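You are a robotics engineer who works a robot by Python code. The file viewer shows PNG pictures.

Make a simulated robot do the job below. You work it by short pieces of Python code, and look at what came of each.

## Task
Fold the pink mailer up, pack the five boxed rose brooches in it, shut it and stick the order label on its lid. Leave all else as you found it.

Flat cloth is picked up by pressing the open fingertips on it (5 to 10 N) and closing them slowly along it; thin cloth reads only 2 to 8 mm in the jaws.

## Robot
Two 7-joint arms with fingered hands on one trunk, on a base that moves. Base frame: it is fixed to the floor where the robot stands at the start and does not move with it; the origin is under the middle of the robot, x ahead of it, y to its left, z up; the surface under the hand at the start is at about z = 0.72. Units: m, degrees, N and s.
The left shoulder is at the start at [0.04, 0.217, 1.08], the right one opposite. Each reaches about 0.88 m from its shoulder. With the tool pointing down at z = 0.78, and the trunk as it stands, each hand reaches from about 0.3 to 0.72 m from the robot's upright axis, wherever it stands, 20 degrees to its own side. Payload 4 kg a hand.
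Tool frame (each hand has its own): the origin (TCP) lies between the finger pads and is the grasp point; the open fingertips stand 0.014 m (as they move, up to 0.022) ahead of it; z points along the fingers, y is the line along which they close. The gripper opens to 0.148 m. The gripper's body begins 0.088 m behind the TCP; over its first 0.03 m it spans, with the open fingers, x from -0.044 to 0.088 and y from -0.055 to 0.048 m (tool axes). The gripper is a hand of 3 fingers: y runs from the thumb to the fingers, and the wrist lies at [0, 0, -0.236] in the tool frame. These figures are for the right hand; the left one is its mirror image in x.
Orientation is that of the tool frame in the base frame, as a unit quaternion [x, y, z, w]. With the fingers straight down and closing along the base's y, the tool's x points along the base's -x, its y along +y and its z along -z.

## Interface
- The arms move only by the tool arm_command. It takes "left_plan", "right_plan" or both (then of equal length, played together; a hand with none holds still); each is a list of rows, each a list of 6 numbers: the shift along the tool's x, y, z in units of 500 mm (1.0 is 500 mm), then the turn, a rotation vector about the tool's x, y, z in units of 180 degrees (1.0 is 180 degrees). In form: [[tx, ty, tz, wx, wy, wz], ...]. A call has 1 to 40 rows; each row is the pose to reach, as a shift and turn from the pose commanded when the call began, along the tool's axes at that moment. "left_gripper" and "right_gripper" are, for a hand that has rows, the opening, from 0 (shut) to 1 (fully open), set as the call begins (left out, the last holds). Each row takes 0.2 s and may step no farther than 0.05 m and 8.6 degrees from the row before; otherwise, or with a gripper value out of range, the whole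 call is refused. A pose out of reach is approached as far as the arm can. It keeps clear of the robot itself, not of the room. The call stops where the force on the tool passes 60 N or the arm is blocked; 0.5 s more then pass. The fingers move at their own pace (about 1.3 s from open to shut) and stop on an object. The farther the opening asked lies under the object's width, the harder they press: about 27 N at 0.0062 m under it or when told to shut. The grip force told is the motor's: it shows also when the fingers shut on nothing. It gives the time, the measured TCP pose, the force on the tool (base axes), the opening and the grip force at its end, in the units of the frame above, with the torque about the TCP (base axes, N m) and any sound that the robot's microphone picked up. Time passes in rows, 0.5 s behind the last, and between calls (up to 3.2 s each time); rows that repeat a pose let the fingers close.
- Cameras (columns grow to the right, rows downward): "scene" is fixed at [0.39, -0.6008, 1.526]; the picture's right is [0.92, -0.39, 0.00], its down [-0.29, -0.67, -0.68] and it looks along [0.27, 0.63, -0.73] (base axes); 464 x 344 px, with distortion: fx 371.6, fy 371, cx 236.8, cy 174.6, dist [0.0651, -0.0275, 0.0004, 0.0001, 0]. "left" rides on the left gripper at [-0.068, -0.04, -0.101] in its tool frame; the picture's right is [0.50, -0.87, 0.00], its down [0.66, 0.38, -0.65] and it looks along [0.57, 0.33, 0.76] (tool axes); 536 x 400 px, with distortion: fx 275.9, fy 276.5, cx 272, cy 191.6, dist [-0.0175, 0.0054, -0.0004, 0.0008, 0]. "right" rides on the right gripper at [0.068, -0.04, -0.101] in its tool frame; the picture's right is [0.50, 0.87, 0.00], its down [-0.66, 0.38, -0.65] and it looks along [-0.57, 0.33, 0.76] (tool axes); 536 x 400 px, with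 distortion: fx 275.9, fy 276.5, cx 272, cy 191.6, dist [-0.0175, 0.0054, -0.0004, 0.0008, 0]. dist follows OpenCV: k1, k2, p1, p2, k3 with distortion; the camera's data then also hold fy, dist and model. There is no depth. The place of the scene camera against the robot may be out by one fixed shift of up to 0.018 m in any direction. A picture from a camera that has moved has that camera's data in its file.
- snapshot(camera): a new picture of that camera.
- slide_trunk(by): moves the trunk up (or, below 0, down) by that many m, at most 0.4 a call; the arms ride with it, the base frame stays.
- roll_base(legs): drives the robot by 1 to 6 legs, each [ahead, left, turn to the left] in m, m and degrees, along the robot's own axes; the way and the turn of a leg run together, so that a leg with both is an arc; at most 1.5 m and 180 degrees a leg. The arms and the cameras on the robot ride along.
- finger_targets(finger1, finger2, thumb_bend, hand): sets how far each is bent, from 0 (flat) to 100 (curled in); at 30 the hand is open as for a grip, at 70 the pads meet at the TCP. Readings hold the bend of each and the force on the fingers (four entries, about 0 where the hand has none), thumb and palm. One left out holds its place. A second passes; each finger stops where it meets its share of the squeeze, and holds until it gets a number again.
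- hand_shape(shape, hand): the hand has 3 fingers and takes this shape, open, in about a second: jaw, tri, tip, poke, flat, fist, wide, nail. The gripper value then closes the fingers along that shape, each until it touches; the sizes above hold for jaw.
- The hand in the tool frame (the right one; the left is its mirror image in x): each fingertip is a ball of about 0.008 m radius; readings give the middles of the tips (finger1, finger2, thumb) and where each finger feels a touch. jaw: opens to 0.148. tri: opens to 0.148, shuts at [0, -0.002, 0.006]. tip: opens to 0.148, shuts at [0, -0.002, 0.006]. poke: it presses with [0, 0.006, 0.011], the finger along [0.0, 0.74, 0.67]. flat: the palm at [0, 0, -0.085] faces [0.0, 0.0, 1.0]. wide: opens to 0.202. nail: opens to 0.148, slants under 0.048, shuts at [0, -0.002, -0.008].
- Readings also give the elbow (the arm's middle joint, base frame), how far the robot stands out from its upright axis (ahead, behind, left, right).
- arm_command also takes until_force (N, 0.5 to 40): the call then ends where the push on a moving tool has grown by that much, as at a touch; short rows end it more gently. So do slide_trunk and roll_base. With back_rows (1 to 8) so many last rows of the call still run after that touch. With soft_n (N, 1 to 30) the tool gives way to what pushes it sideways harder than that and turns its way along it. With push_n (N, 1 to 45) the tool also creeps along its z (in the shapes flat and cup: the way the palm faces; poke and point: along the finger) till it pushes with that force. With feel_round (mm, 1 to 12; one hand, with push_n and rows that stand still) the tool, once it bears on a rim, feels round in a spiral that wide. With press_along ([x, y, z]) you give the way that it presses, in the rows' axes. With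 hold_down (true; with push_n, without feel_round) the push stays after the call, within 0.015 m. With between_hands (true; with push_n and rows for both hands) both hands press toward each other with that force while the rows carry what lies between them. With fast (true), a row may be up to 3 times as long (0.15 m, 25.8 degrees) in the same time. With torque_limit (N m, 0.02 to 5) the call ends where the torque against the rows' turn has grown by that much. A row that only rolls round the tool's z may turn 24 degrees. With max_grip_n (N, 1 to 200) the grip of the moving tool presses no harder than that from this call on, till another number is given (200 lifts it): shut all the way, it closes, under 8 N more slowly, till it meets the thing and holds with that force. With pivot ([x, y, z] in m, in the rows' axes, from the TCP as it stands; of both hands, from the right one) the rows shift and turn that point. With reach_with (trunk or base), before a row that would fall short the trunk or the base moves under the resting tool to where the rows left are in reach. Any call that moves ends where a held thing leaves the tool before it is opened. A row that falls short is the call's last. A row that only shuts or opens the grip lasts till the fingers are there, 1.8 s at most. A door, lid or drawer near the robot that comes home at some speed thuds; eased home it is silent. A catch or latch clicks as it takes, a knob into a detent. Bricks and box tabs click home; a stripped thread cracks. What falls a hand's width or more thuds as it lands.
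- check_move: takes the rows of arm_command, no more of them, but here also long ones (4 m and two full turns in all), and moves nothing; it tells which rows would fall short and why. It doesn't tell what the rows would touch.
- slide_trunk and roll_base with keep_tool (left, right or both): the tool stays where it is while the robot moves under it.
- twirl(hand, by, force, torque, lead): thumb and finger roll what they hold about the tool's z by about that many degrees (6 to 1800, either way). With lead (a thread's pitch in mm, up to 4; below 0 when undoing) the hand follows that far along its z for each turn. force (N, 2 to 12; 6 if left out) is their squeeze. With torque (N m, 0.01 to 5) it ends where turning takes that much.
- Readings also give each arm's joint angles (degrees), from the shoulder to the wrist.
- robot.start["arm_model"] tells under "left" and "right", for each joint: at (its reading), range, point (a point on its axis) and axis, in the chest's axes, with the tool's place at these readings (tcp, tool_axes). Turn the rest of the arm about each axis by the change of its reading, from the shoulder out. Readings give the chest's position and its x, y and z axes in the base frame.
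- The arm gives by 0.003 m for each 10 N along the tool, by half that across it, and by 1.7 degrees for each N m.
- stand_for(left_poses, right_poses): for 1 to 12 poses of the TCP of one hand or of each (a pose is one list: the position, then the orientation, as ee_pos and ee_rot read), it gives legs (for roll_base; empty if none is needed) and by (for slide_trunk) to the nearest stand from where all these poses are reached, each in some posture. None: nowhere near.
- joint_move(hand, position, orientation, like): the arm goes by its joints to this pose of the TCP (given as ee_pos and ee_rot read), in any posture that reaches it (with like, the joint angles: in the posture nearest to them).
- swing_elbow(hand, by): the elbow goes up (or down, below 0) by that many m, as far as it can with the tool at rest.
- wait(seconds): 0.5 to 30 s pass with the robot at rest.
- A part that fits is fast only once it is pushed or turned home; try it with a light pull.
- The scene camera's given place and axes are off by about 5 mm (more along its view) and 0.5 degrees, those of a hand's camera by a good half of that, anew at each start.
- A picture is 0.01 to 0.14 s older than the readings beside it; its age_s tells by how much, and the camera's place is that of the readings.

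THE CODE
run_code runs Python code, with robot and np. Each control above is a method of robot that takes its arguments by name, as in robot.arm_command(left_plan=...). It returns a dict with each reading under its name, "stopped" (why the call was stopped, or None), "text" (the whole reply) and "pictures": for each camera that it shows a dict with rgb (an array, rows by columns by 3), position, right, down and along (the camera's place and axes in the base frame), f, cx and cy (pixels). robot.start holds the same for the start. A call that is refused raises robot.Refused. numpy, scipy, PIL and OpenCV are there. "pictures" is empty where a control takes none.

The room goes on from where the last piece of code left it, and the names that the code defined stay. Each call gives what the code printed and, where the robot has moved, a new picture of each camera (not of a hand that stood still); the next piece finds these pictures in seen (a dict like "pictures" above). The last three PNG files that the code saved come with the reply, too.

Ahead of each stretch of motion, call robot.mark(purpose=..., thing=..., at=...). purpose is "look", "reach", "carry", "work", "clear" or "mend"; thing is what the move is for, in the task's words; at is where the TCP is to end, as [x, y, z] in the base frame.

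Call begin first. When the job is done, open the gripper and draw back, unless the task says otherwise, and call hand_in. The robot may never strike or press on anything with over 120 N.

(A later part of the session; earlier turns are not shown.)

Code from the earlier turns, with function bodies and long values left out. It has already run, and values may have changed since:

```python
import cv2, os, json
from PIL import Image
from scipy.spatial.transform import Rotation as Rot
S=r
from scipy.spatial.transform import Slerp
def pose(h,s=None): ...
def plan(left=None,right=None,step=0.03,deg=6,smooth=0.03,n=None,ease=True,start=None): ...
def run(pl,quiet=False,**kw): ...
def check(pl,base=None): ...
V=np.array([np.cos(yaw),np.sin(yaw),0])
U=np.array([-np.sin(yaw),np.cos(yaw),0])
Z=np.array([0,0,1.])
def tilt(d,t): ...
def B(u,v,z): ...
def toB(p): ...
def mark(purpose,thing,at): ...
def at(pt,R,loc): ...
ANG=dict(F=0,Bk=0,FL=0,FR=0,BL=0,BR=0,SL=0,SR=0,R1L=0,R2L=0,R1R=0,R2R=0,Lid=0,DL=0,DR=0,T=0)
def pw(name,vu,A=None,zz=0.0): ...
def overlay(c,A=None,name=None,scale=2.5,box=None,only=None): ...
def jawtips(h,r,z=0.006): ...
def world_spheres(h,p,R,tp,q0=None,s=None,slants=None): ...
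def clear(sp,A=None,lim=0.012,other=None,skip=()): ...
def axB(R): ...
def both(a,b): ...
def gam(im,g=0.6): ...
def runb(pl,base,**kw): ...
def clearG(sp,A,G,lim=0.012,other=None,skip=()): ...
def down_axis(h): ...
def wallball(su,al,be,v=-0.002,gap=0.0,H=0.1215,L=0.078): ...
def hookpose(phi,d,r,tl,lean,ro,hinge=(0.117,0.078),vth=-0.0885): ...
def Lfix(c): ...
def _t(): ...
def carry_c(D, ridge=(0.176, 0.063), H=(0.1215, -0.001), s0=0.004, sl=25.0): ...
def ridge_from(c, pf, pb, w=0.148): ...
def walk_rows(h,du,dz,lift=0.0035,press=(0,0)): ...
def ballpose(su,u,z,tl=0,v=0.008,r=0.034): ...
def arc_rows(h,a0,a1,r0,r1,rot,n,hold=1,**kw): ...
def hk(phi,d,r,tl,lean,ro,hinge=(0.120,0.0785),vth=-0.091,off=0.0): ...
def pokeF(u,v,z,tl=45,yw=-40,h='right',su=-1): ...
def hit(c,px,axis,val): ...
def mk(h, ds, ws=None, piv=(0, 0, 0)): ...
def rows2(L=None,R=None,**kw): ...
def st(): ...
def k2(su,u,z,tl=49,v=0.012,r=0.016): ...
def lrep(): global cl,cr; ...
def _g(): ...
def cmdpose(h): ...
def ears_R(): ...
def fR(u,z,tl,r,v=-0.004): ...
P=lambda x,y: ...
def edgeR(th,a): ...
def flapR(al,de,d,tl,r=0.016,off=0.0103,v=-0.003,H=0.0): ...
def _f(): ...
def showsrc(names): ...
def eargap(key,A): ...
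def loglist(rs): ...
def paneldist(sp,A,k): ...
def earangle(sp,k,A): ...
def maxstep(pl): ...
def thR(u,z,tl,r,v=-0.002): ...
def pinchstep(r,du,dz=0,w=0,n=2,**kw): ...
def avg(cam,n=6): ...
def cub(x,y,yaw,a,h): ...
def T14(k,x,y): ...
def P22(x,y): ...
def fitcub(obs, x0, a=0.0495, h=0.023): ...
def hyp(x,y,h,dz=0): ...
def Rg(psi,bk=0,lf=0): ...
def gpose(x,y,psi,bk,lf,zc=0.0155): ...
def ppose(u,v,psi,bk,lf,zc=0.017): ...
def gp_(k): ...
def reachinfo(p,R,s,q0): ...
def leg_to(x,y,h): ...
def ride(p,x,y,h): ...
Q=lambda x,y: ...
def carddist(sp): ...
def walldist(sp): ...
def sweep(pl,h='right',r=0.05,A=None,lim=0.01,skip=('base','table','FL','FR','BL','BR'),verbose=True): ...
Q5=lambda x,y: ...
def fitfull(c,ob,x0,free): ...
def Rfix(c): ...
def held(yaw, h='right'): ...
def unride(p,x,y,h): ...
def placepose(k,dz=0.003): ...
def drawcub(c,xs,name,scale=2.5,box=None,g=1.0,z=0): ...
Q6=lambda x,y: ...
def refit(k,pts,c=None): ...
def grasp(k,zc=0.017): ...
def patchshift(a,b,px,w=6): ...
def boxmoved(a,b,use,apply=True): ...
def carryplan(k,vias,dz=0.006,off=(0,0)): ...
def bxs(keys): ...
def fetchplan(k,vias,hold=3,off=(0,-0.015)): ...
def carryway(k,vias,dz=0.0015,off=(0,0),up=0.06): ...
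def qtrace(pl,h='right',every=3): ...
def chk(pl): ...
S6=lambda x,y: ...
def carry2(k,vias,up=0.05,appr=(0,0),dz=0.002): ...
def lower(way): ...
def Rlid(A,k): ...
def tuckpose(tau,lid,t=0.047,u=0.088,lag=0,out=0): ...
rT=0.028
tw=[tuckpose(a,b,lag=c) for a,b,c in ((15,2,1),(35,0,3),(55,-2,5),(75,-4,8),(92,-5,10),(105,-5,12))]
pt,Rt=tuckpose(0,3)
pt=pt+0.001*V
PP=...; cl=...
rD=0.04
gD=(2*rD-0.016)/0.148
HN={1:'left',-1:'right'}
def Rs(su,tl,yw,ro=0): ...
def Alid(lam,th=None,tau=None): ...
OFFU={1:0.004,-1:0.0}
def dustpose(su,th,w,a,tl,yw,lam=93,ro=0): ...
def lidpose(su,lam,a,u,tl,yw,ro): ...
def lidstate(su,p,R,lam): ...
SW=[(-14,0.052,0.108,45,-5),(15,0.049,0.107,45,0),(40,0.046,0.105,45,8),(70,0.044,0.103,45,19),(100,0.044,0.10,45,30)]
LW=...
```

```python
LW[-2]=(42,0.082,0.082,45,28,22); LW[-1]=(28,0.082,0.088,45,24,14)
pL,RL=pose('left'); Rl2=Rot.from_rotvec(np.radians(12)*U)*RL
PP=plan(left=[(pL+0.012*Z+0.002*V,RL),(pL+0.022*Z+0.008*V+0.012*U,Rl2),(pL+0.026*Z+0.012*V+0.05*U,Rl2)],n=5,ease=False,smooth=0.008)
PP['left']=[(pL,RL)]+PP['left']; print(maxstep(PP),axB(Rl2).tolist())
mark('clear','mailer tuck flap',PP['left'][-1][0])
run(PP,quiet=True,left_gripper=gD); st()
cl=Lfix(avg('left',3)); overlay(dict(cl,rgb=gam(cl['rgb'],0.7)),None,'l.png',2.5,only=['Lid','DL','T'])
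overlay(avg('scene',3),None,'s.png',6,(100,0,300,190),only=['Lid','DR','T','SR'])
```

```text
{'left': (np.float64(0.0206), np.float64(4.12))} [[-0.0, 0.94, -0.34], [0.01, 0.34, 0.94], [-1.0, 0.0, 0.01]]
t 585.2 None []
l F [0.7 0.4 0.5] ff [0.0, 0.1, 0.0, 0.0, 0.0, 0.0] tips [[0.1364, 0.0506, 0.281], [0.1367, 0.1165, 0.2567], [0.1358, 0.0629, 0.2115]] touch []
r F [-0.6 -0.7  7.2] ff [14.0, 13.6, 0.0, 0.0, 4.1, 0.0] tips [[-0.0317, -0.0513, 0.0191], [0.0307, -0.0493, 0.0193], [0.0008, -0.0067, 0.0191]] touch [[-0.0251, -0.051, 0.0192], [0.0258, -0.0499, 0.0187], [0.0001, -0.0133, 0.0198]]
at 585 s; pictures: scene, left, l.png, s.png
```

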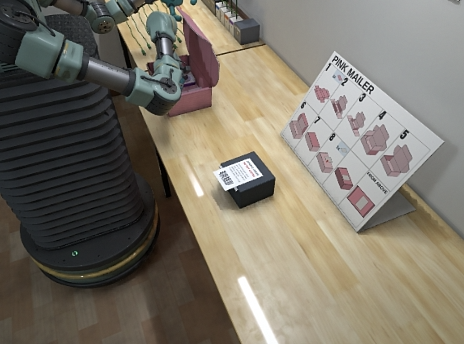

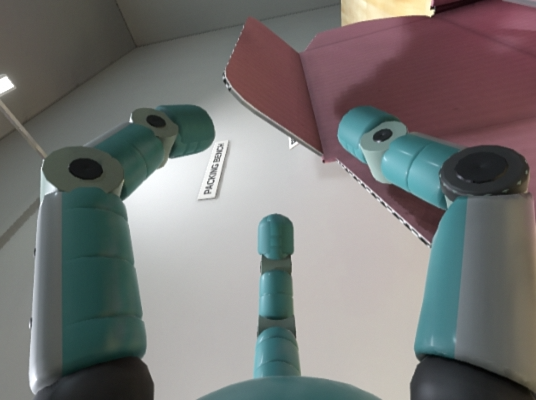

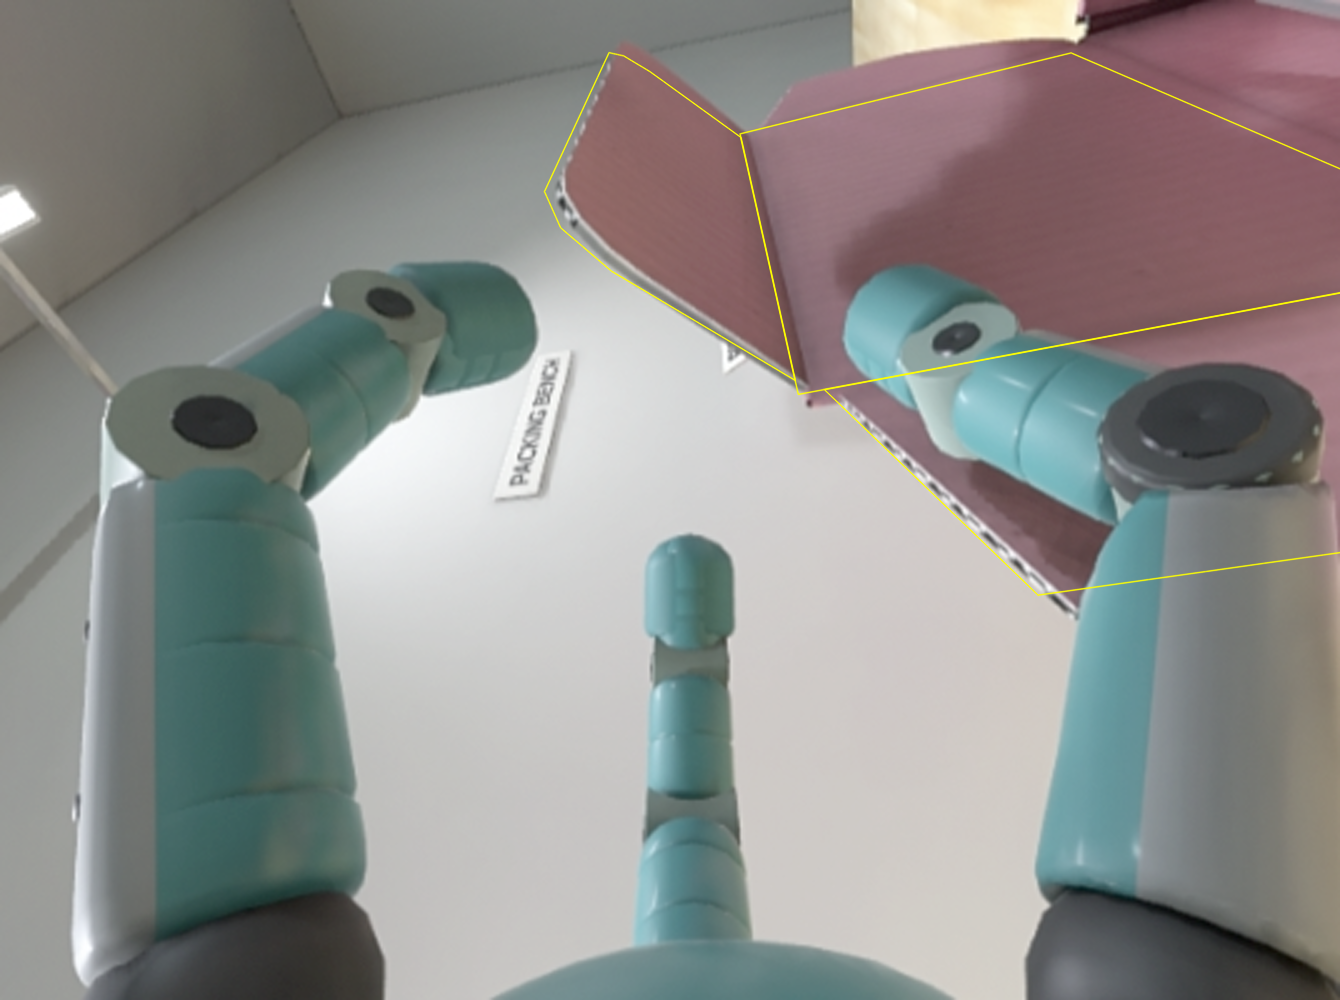

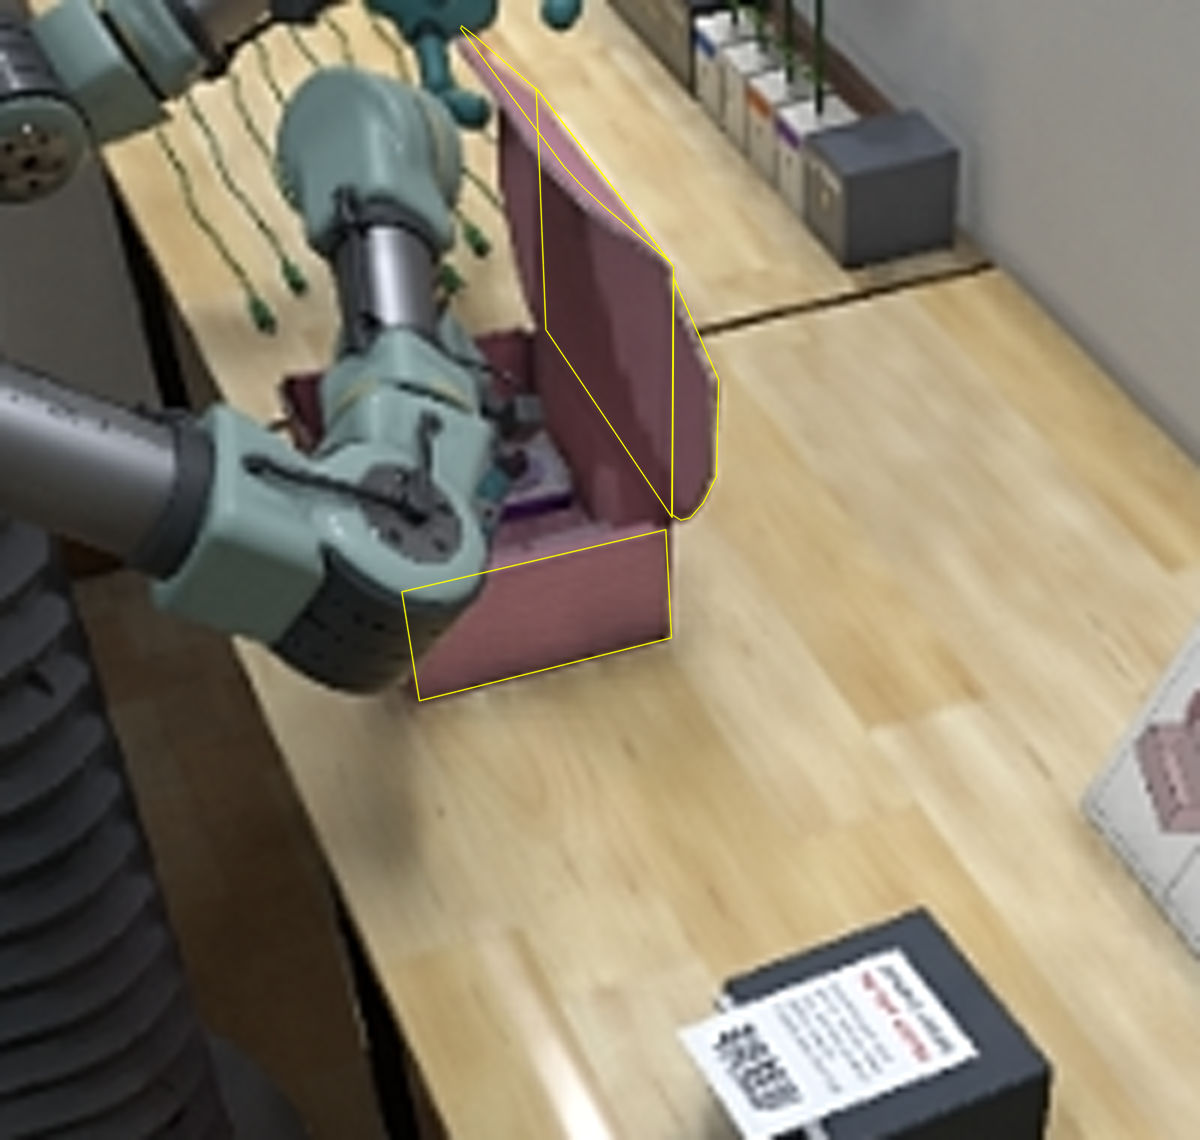

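```python
ANG['T']=51
pR,RR=pose('right'); pL,RL=pose('left')
sR=dustpose(-1,*SW[0]); sL=dustpose(1,*SW[0])
Rr1=Rot.from_rotvec(np.radians(-6)*U)*RR
r_=plan(right=[(pR+0.045*Z,RR),(pR+0.105*Z-0.008*V,Rr1),(B(-0.12,-0.04,0.15),Slerp([0,1],Rot.concatenate([Rr1,sR[1]]))(0.3)),(B(-0.235,0.02,0.165),Slerp([0,1],Rot.concatenate([Rr1,sR[1]]))(0.72)),(sR[0]-0.045*U-0.015*V,sR[1]),sR],step=0.03,deg=6,smooth=0.025)['right']
r_=[(pR,RR)]*3+r_
l_=plan(left=[(B(0.21,0.085,0.235),Slerp([0,1],Rot.concatenate([RL,sL[1]]))(0.35)),(sL[0]+0.035*U+0.01*Z,Slerp([0,1],Rot.concatenate([RL,sL[1]]))(0.85)),sL],n=len(r_)-3,smooth=0.025)['left']
PP=both([(pL,RL)]*3+l_,r_); print(len(r_),maxstep(PP))
def S2(su): return [dustpose(su,*x) for x in SW[1:]]+[lidpose(su,*x) for x in LW]
check({'left':PP['left'][::2]+[sL]+S2(1),'right':PP['right'][::2]+[sR]+S2(-1)})
sweep({'right':PP['right']},'right',r=rD,lim=0.012); sweep({'left':PP['left']},'left',r=rD,lim=0.012)
```

```text
25 {'left': (np.float64(0.0098), np.float64(2.98)), 'right': (np.float64(0.0282), np.float64(8.03))}
every row is in reach
left fingertips at the last pose, as now bent (base frame): [[0.607, 0.675, 0.829], [0.67, 0.648, 0.844], [0.664, 0.701, 0.8]]
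right fingertips at the last pose, as now bent (base frame): [[0.613, 0.438, 0.827], [0.668, 0.464, 0.84], [0.661, 0.423, 0.807]]
   0 wrist:T=4 f1-prox:F=10 f2-prox:F=10 f1-mid:F=11 f2-mid:F=12
   1 wrist:T=4 f1-prox:F=10 f2-prox:F=10 f1-mid:F=11 f2-mid:F=12
   2 wrist:T=4 f1-prox:F=10 f2-prox:F=10 f1-mid:F=11 f2-mid:F=12
   3 wrist:T=5
   22 f1-tip:DR=12
   23 f1-tip:DR=5 f1-mid:DR=9
   24 f1-mid:DR=5 f1-tip:DR=7
{'card': (0.169, 'th-prox', 22), 'wall': (0.258, 'f2-prox', 24), 'disp': (0.126, 'elbow', 23)} q end [63.0, 35.0, -44.0, 66.0, 130.0, -104.0, -30.0]
   22 f1-tip:DL=11
   23 f1-tip:DL=9 f1-mid:DL=10
   24 f1-mid:DL=6 f1-tip:DL=7
{'card': (0.527, 'f2-tip', 0), 'wall': (0.264, 'f2-prox', 21), 'disp': (0.593, 'th-tip', 0)} q end [56.0, 26.0, -20.0, 68.0, 123.0, -125.0, -18.0]
at 585 s; pictures: scene
```

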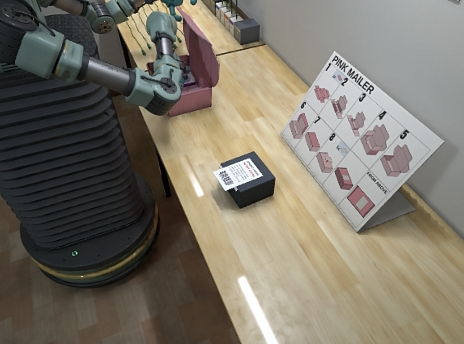

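```python
r_=plan(right=[(pR+0.045*Z-0.002*V,RR),(pR+0.105*Z-0.008*V,Rr1),(B(-0.12,-0.04,0.15),Slerp([0,1],Rot.concatenate([Rr1,sR[1]]))(0.3)),(B(-0.238,0.02,0.165),Slerp([0,1],Rot.concatenate([Rr1,sR[1]]))(0.72)),(sR[0]-0.05*U-0.002*V,sR[1]),sR],step=0.03,deg=6,smooth=0.025)['right']
r_=[(pR,RR)]*3+r_
l_=plan(left=[(B(0.21,0.085,0.235),Slerp([0,1],Rot.concatenate([RL,sL[1]]))(0.35)),(sL[0]+0.035*U+0.01*Z,Slerp([0,1],Rot.concatenate([RL,sL[1]]))(0.85)),sL],n=len(r_)-3,smooth=0.025)['left']
PP=both([(pL,RL)]*3+l_,r_); print(len(r_),maxstep(PP))
mark('reach','mailer dust flaps',sR[0])
runb(PP,{'right':(pR-0.003*Z,RR)},right_gripper=gD); st()
cl=Lfix(avg('left',3)); cr=Rfix(avg('right',3))
overlay(dict(cl,rgb=gam(cl['rgb'],0.7)),None,'l.png',2.5,only=['Lid','DL','T','SL']); overlay(dict(cr,rgb=gam(cr['rgb'],0.7)),None,'r.png',2.5,only=['Lid','DR','T','SR'])
cs=avg('scene'); overlay(cs,None,'s.png',6,(100,0,300,190),only=['Lid','DR','T','SR','F'])
```

```text
25 {'left': (np.float64(0.0098), np.float64(2.98)), 'right': (np.float64(0.0282), np.float64(8.05))}
t 591.6 stopped: None {}
  left pos [0.7969, 0.7439, 0.8927] F [-0.7, 0.7, 0.2] M [0.0, 0.03, -0.01] w 0.0629 gf 0.0 ff [0.0, 0.1, 0.0, 0.0, 0.0, 0.1] q [54.9, 26.6, -19.8, 69.8, 123.7, -124.4, -17.4]
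  right pos [0.8014, 0.3792, 0.8945] F [0.5, -0.2, 0.6] M [0.01, 0.02, 0.0] w 0.0629 gf 0.1 ff [0.4, 0.1, 0.1, 0.0, 0.1, 0.1] q [63.1, 36.1, -45.2, 69.1, 130.8, -102.5, -29.9]
   | right_touch: [[0.0556, 0.0254, -0.0092], -, -]
   | left joints allow a turn about the tool's z of: [170.0, -230.0]
   | right joints allow a turn about the tool's z of: [230.0, -170.0]
t 591.6 None []
l F [ 0.7 -0.7  0.2] ff [0.0, 0.1, 0.0, 0.0, 0.0, 0.1] tips [[0.1641, 0.113, 0.1809], [0.171, 0.1828, 0.1805], [0.21, 0.1439, 0.1371]] touch []
r F [-0.2  0.5  0.6] ff [0.4, 0.1, 0.1, 0.0, 0.1, 0.1] tips [[-0.1565, 0.1131, 0.1826], [-0.1627, 0.1818, 0.1833], [-0.2033, 0.1444, 0.1396]] touch [[-0.1621, 0.0909, 0.1967], None, None]
at 592 s; pictures: scene, right, left, l.png, r.png, s.png
```

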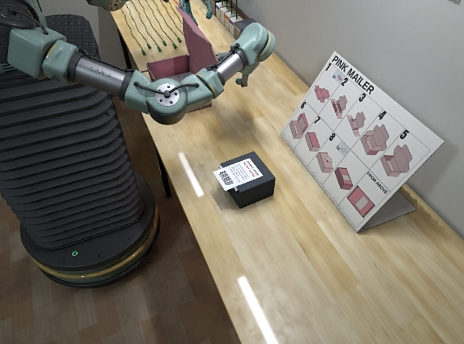

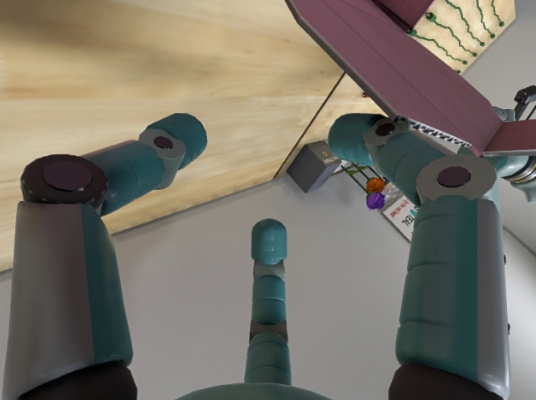

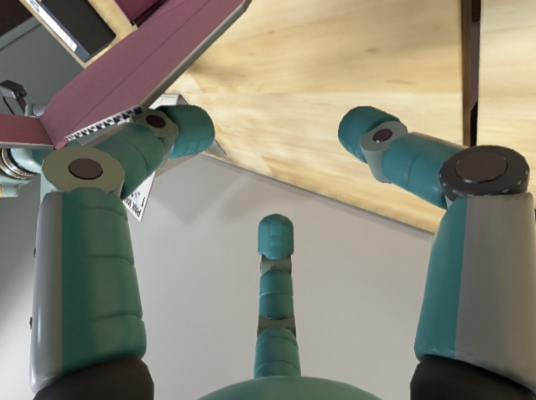

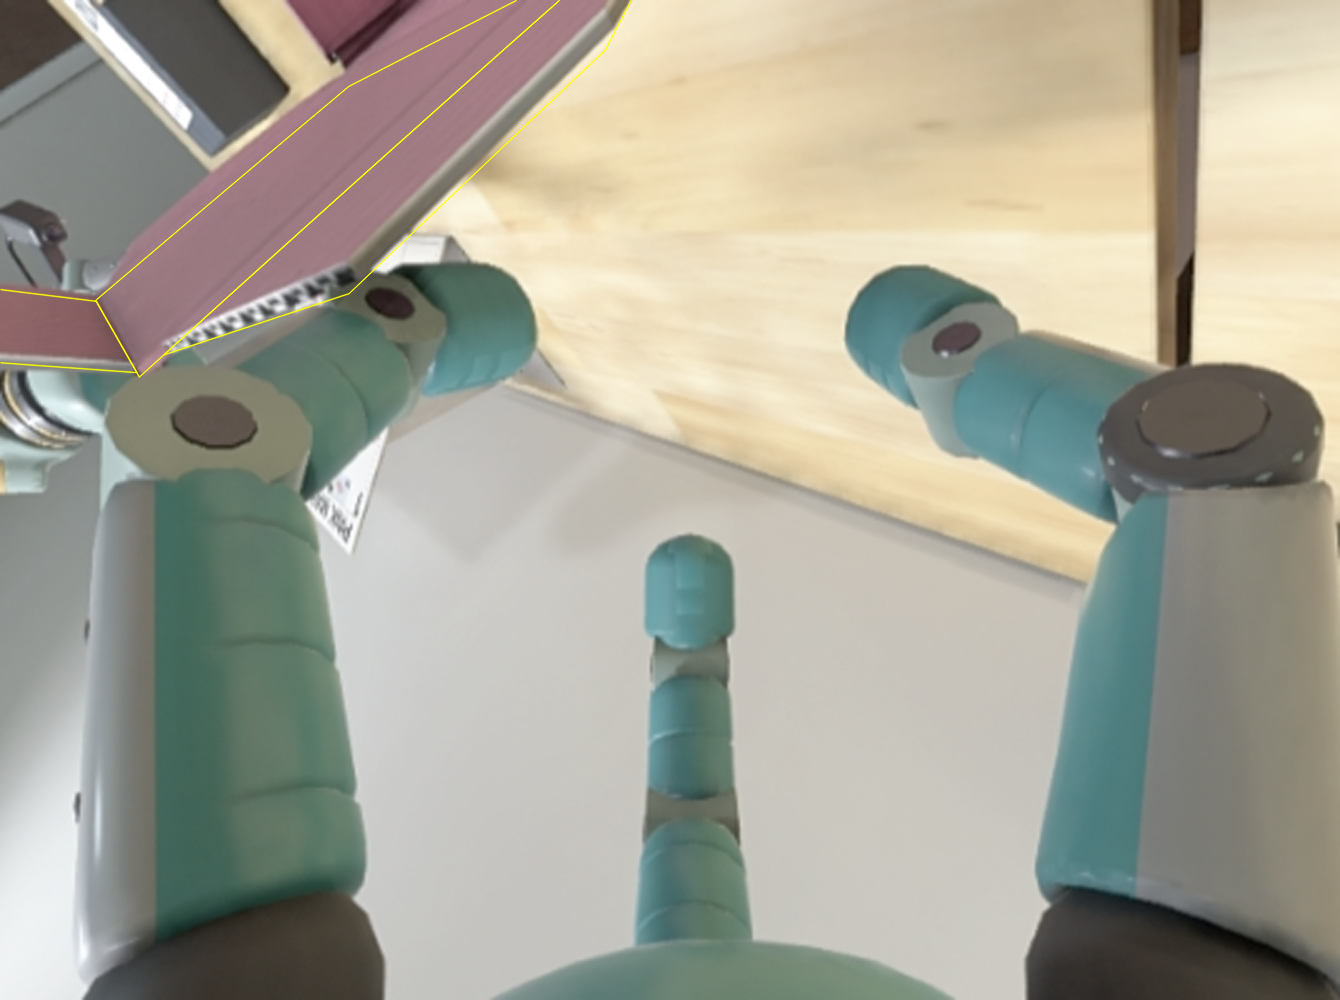

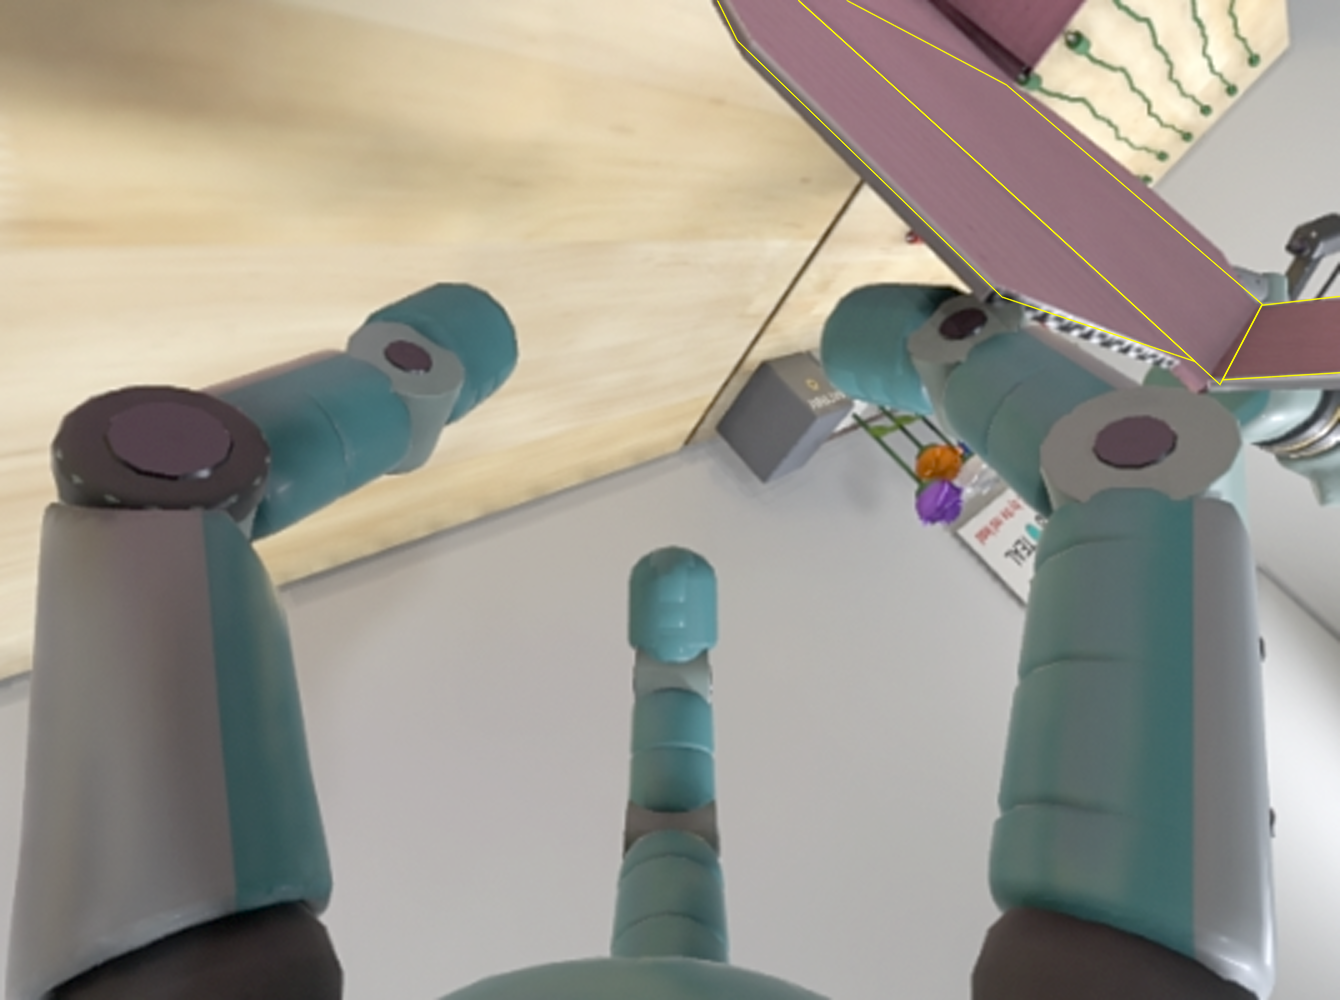

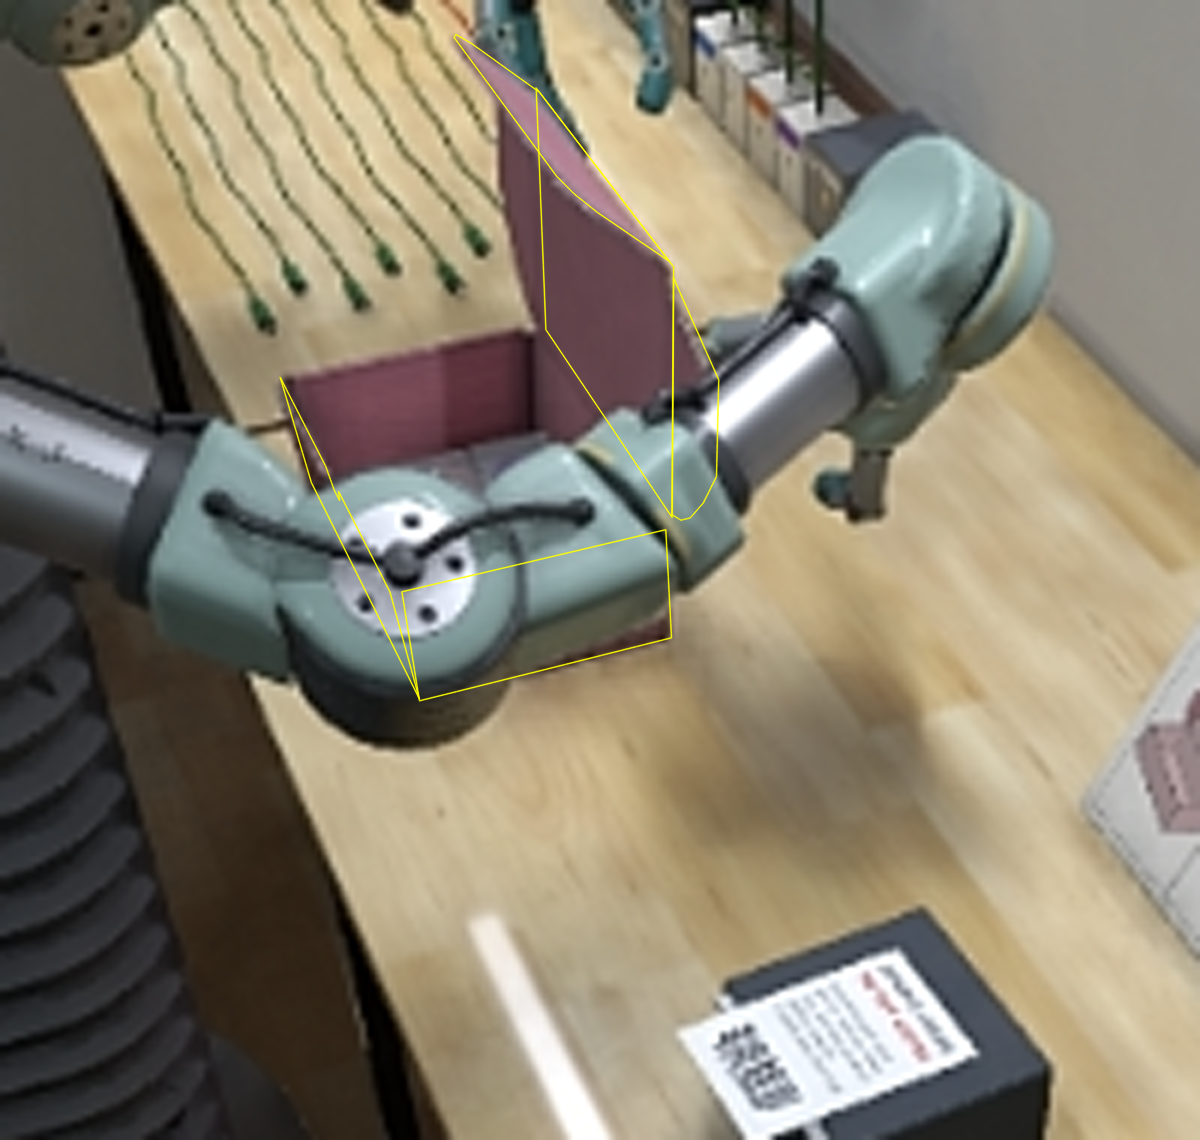

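```python
SW=[(-14,0.052,0.108,45,-5),(12,0.047,0.107,45,0),(40,0.043,0.105,45,8),(70,0.042,0.103,45,19),(102,0.044,0.10,45,30)]
PP=plan(left=[dustpose(1,*x) for x in SW[1:]],right=[dustpose(-1,*x) for x in SW[1:]],step=0.011,deg=4,smooth=0.008,ease=False); print(len(PP['left']),maxstep(PP))
mark('work','mailer dust flaps',PP['right'][-1][0]); run(PP,quiet=True); st()
A1=Alid(90,102)
cl=Lfix(avg('left',3)); cr=Rfix(avg('right',3))
overlay(dict(cl,rgb=gam(cl['rgb'],0.7)),A1,'l.png',2.5,only=['Lid','DL','T','SL']); overlay(dict(cr,rgb=gam(cr['rgb'],0.7)),A1,'r.png',2.5,only=['Lid','DR','T','SR'])
cs=avg('scene'); overlay(cs,A1,'s.png',6,(100,0,300,190),only=['Lid','DR','DL','T','SR','F'])
```

```text
10 {'left': (np.float64(0.0107), np.float64(3.9)), 'right': (np.float64(0.0105), np.float64(3.82))}
t 594.2 None []
l F [0.4 1.1 1.1] ff [0.4, 0.0, 0.1, 0.1, 0.1, 0.0] tips [[0.1144, 0.044, 0.1778], [0.0801, 0.1028, 0.178], [0.1346, 0.0935, 0.135]] touch [[0.1261, 0.027, 0.1951], None, None]
r F [ 0.4  0.8 -0.1] ff [0.4, 0.0, 0.0, 0.0, 0.0, 0.0] tips [[-0.1137, 0.0433, 0.1793], [-0.0784, 0.1028, 0.1791], [-0.1332, 0.0949, 0.1356]] touch [[-0.1263, 0.0277, 0.1948], None, None]
at 594 s; pictures: scene, right, left, l.png, r.png, s.png
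```

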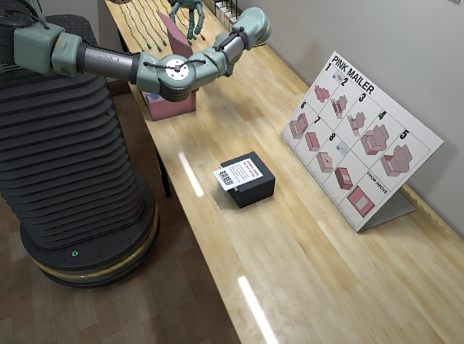

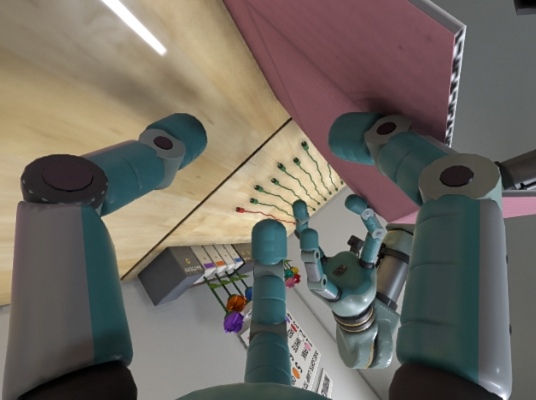

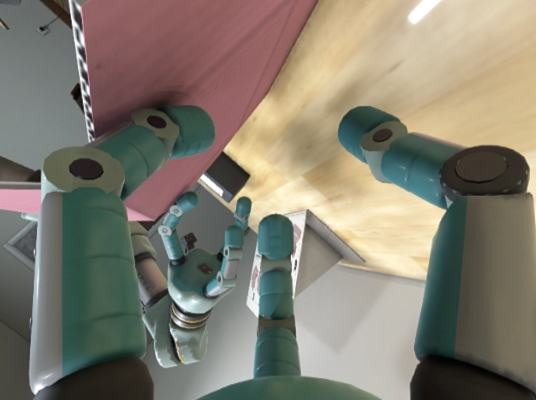

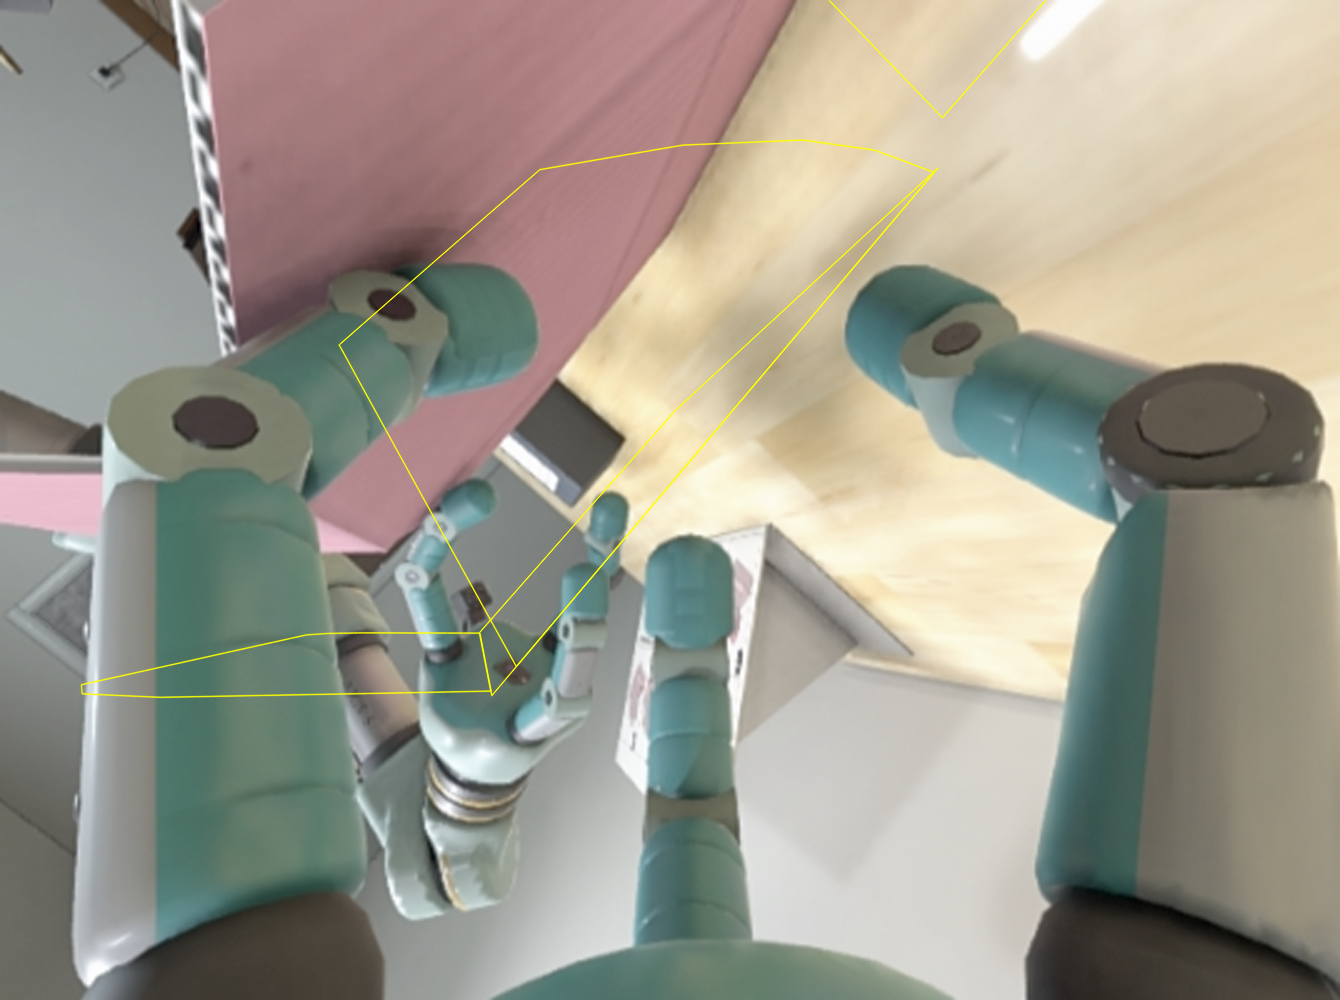

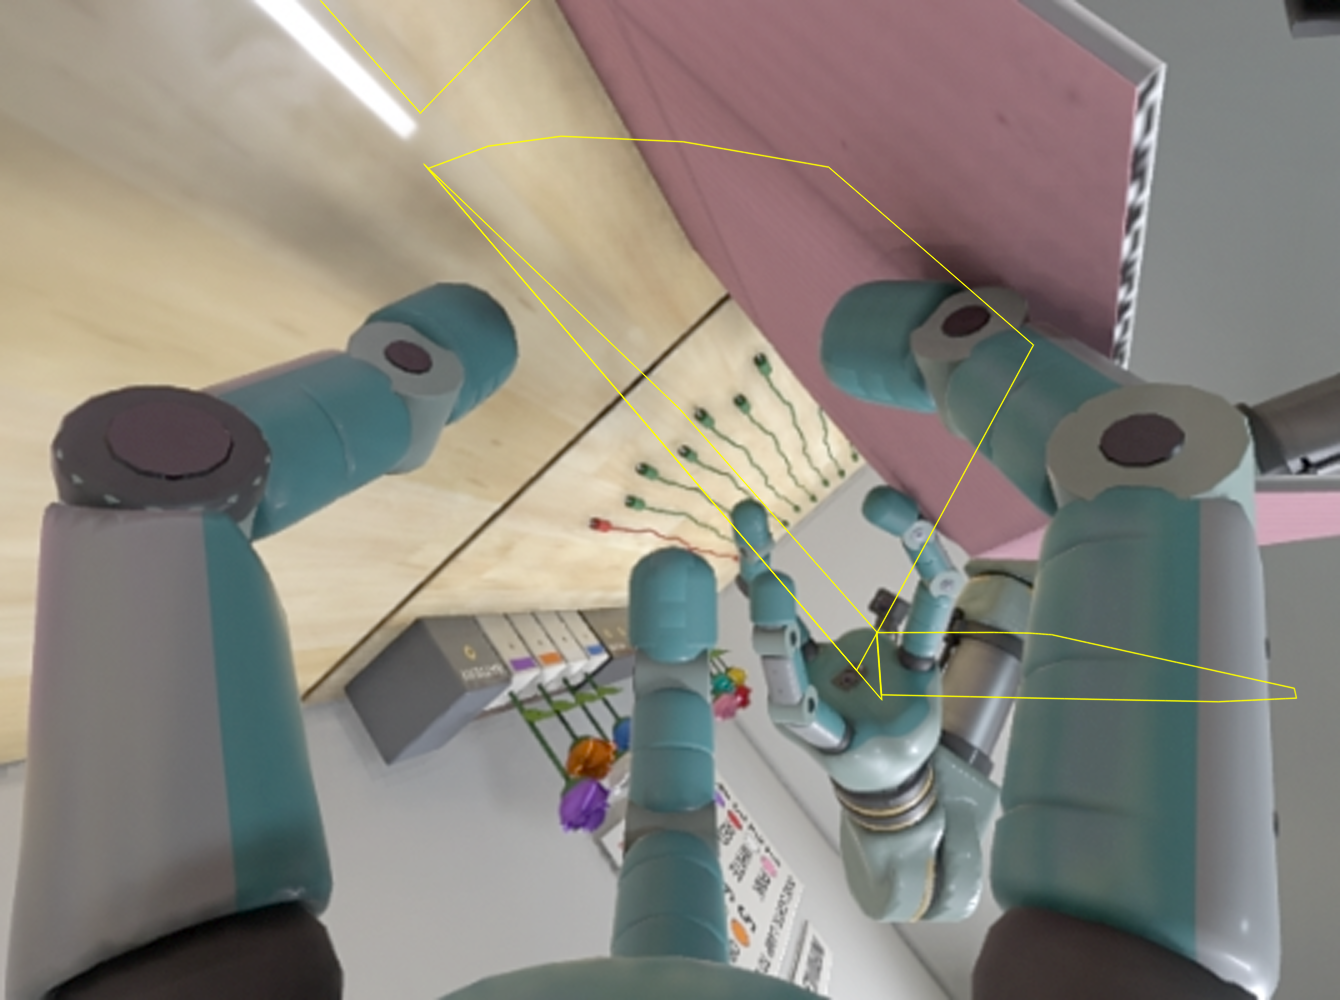

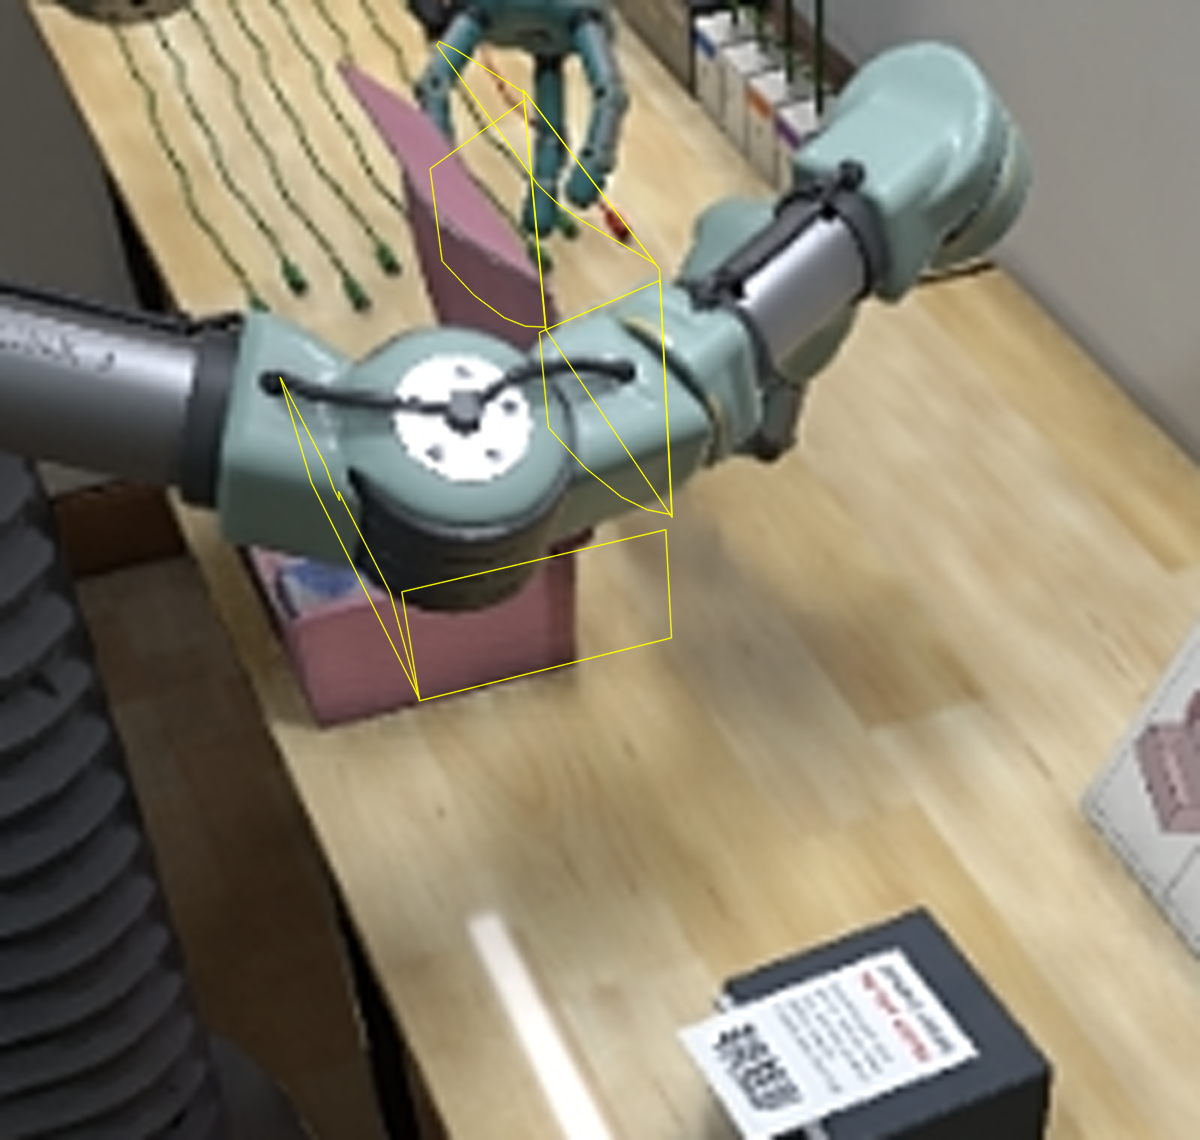

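```python
cs=avg('scene',8); cl=Lfix(avg('left',4)); cr=Rfix(avg('right',4))
im=cv2.resize(cs['rgb'][0:190,100:300],None,fx=6,fy=6,interpolation=cv2.INTER_CUBIC); Image.fromarray(im).save('s.png')
Image.fromarray(cv2.resize(cl['rgb'],None,fx=2.5,fy=2.5,interpolation=cv2.INTER_CUBIC)).save('l.png')
Image.fromarray(cv2.resize(cr['rgb'],None,fx=2.5,fy=2.5,interpolation=cv2.INTER_CUBIC)).save('r.png')
st()
```

```text
t 594.2 None []
l F [0.4 1.1 1.1] ff [0.4, 0.0, 0.1, 0.1, 0.1, 0.0] tips [[0.1144, 0.044, 0.1778], [0.0801, 0.1028, 0.178], [0.1346, 0.0935, 0.135]] touch [[0.1261, 0.027, 0.1951], None, None]
r F [ 0.4  0.8 -0.1] ff [0.4, 0.0, 0.0, 0.0, 0.0, 0.0] tips [[-0.1137, 0.0433, 0.1793], [-0.0784, 0.1028, 0.1791], [-0.1332, 0.0949, 0.1356]] touch [[-0.1263, 0.0277, 0.1948], None, None]
at 594 s; pictures: s.png, l.png, r.png
```

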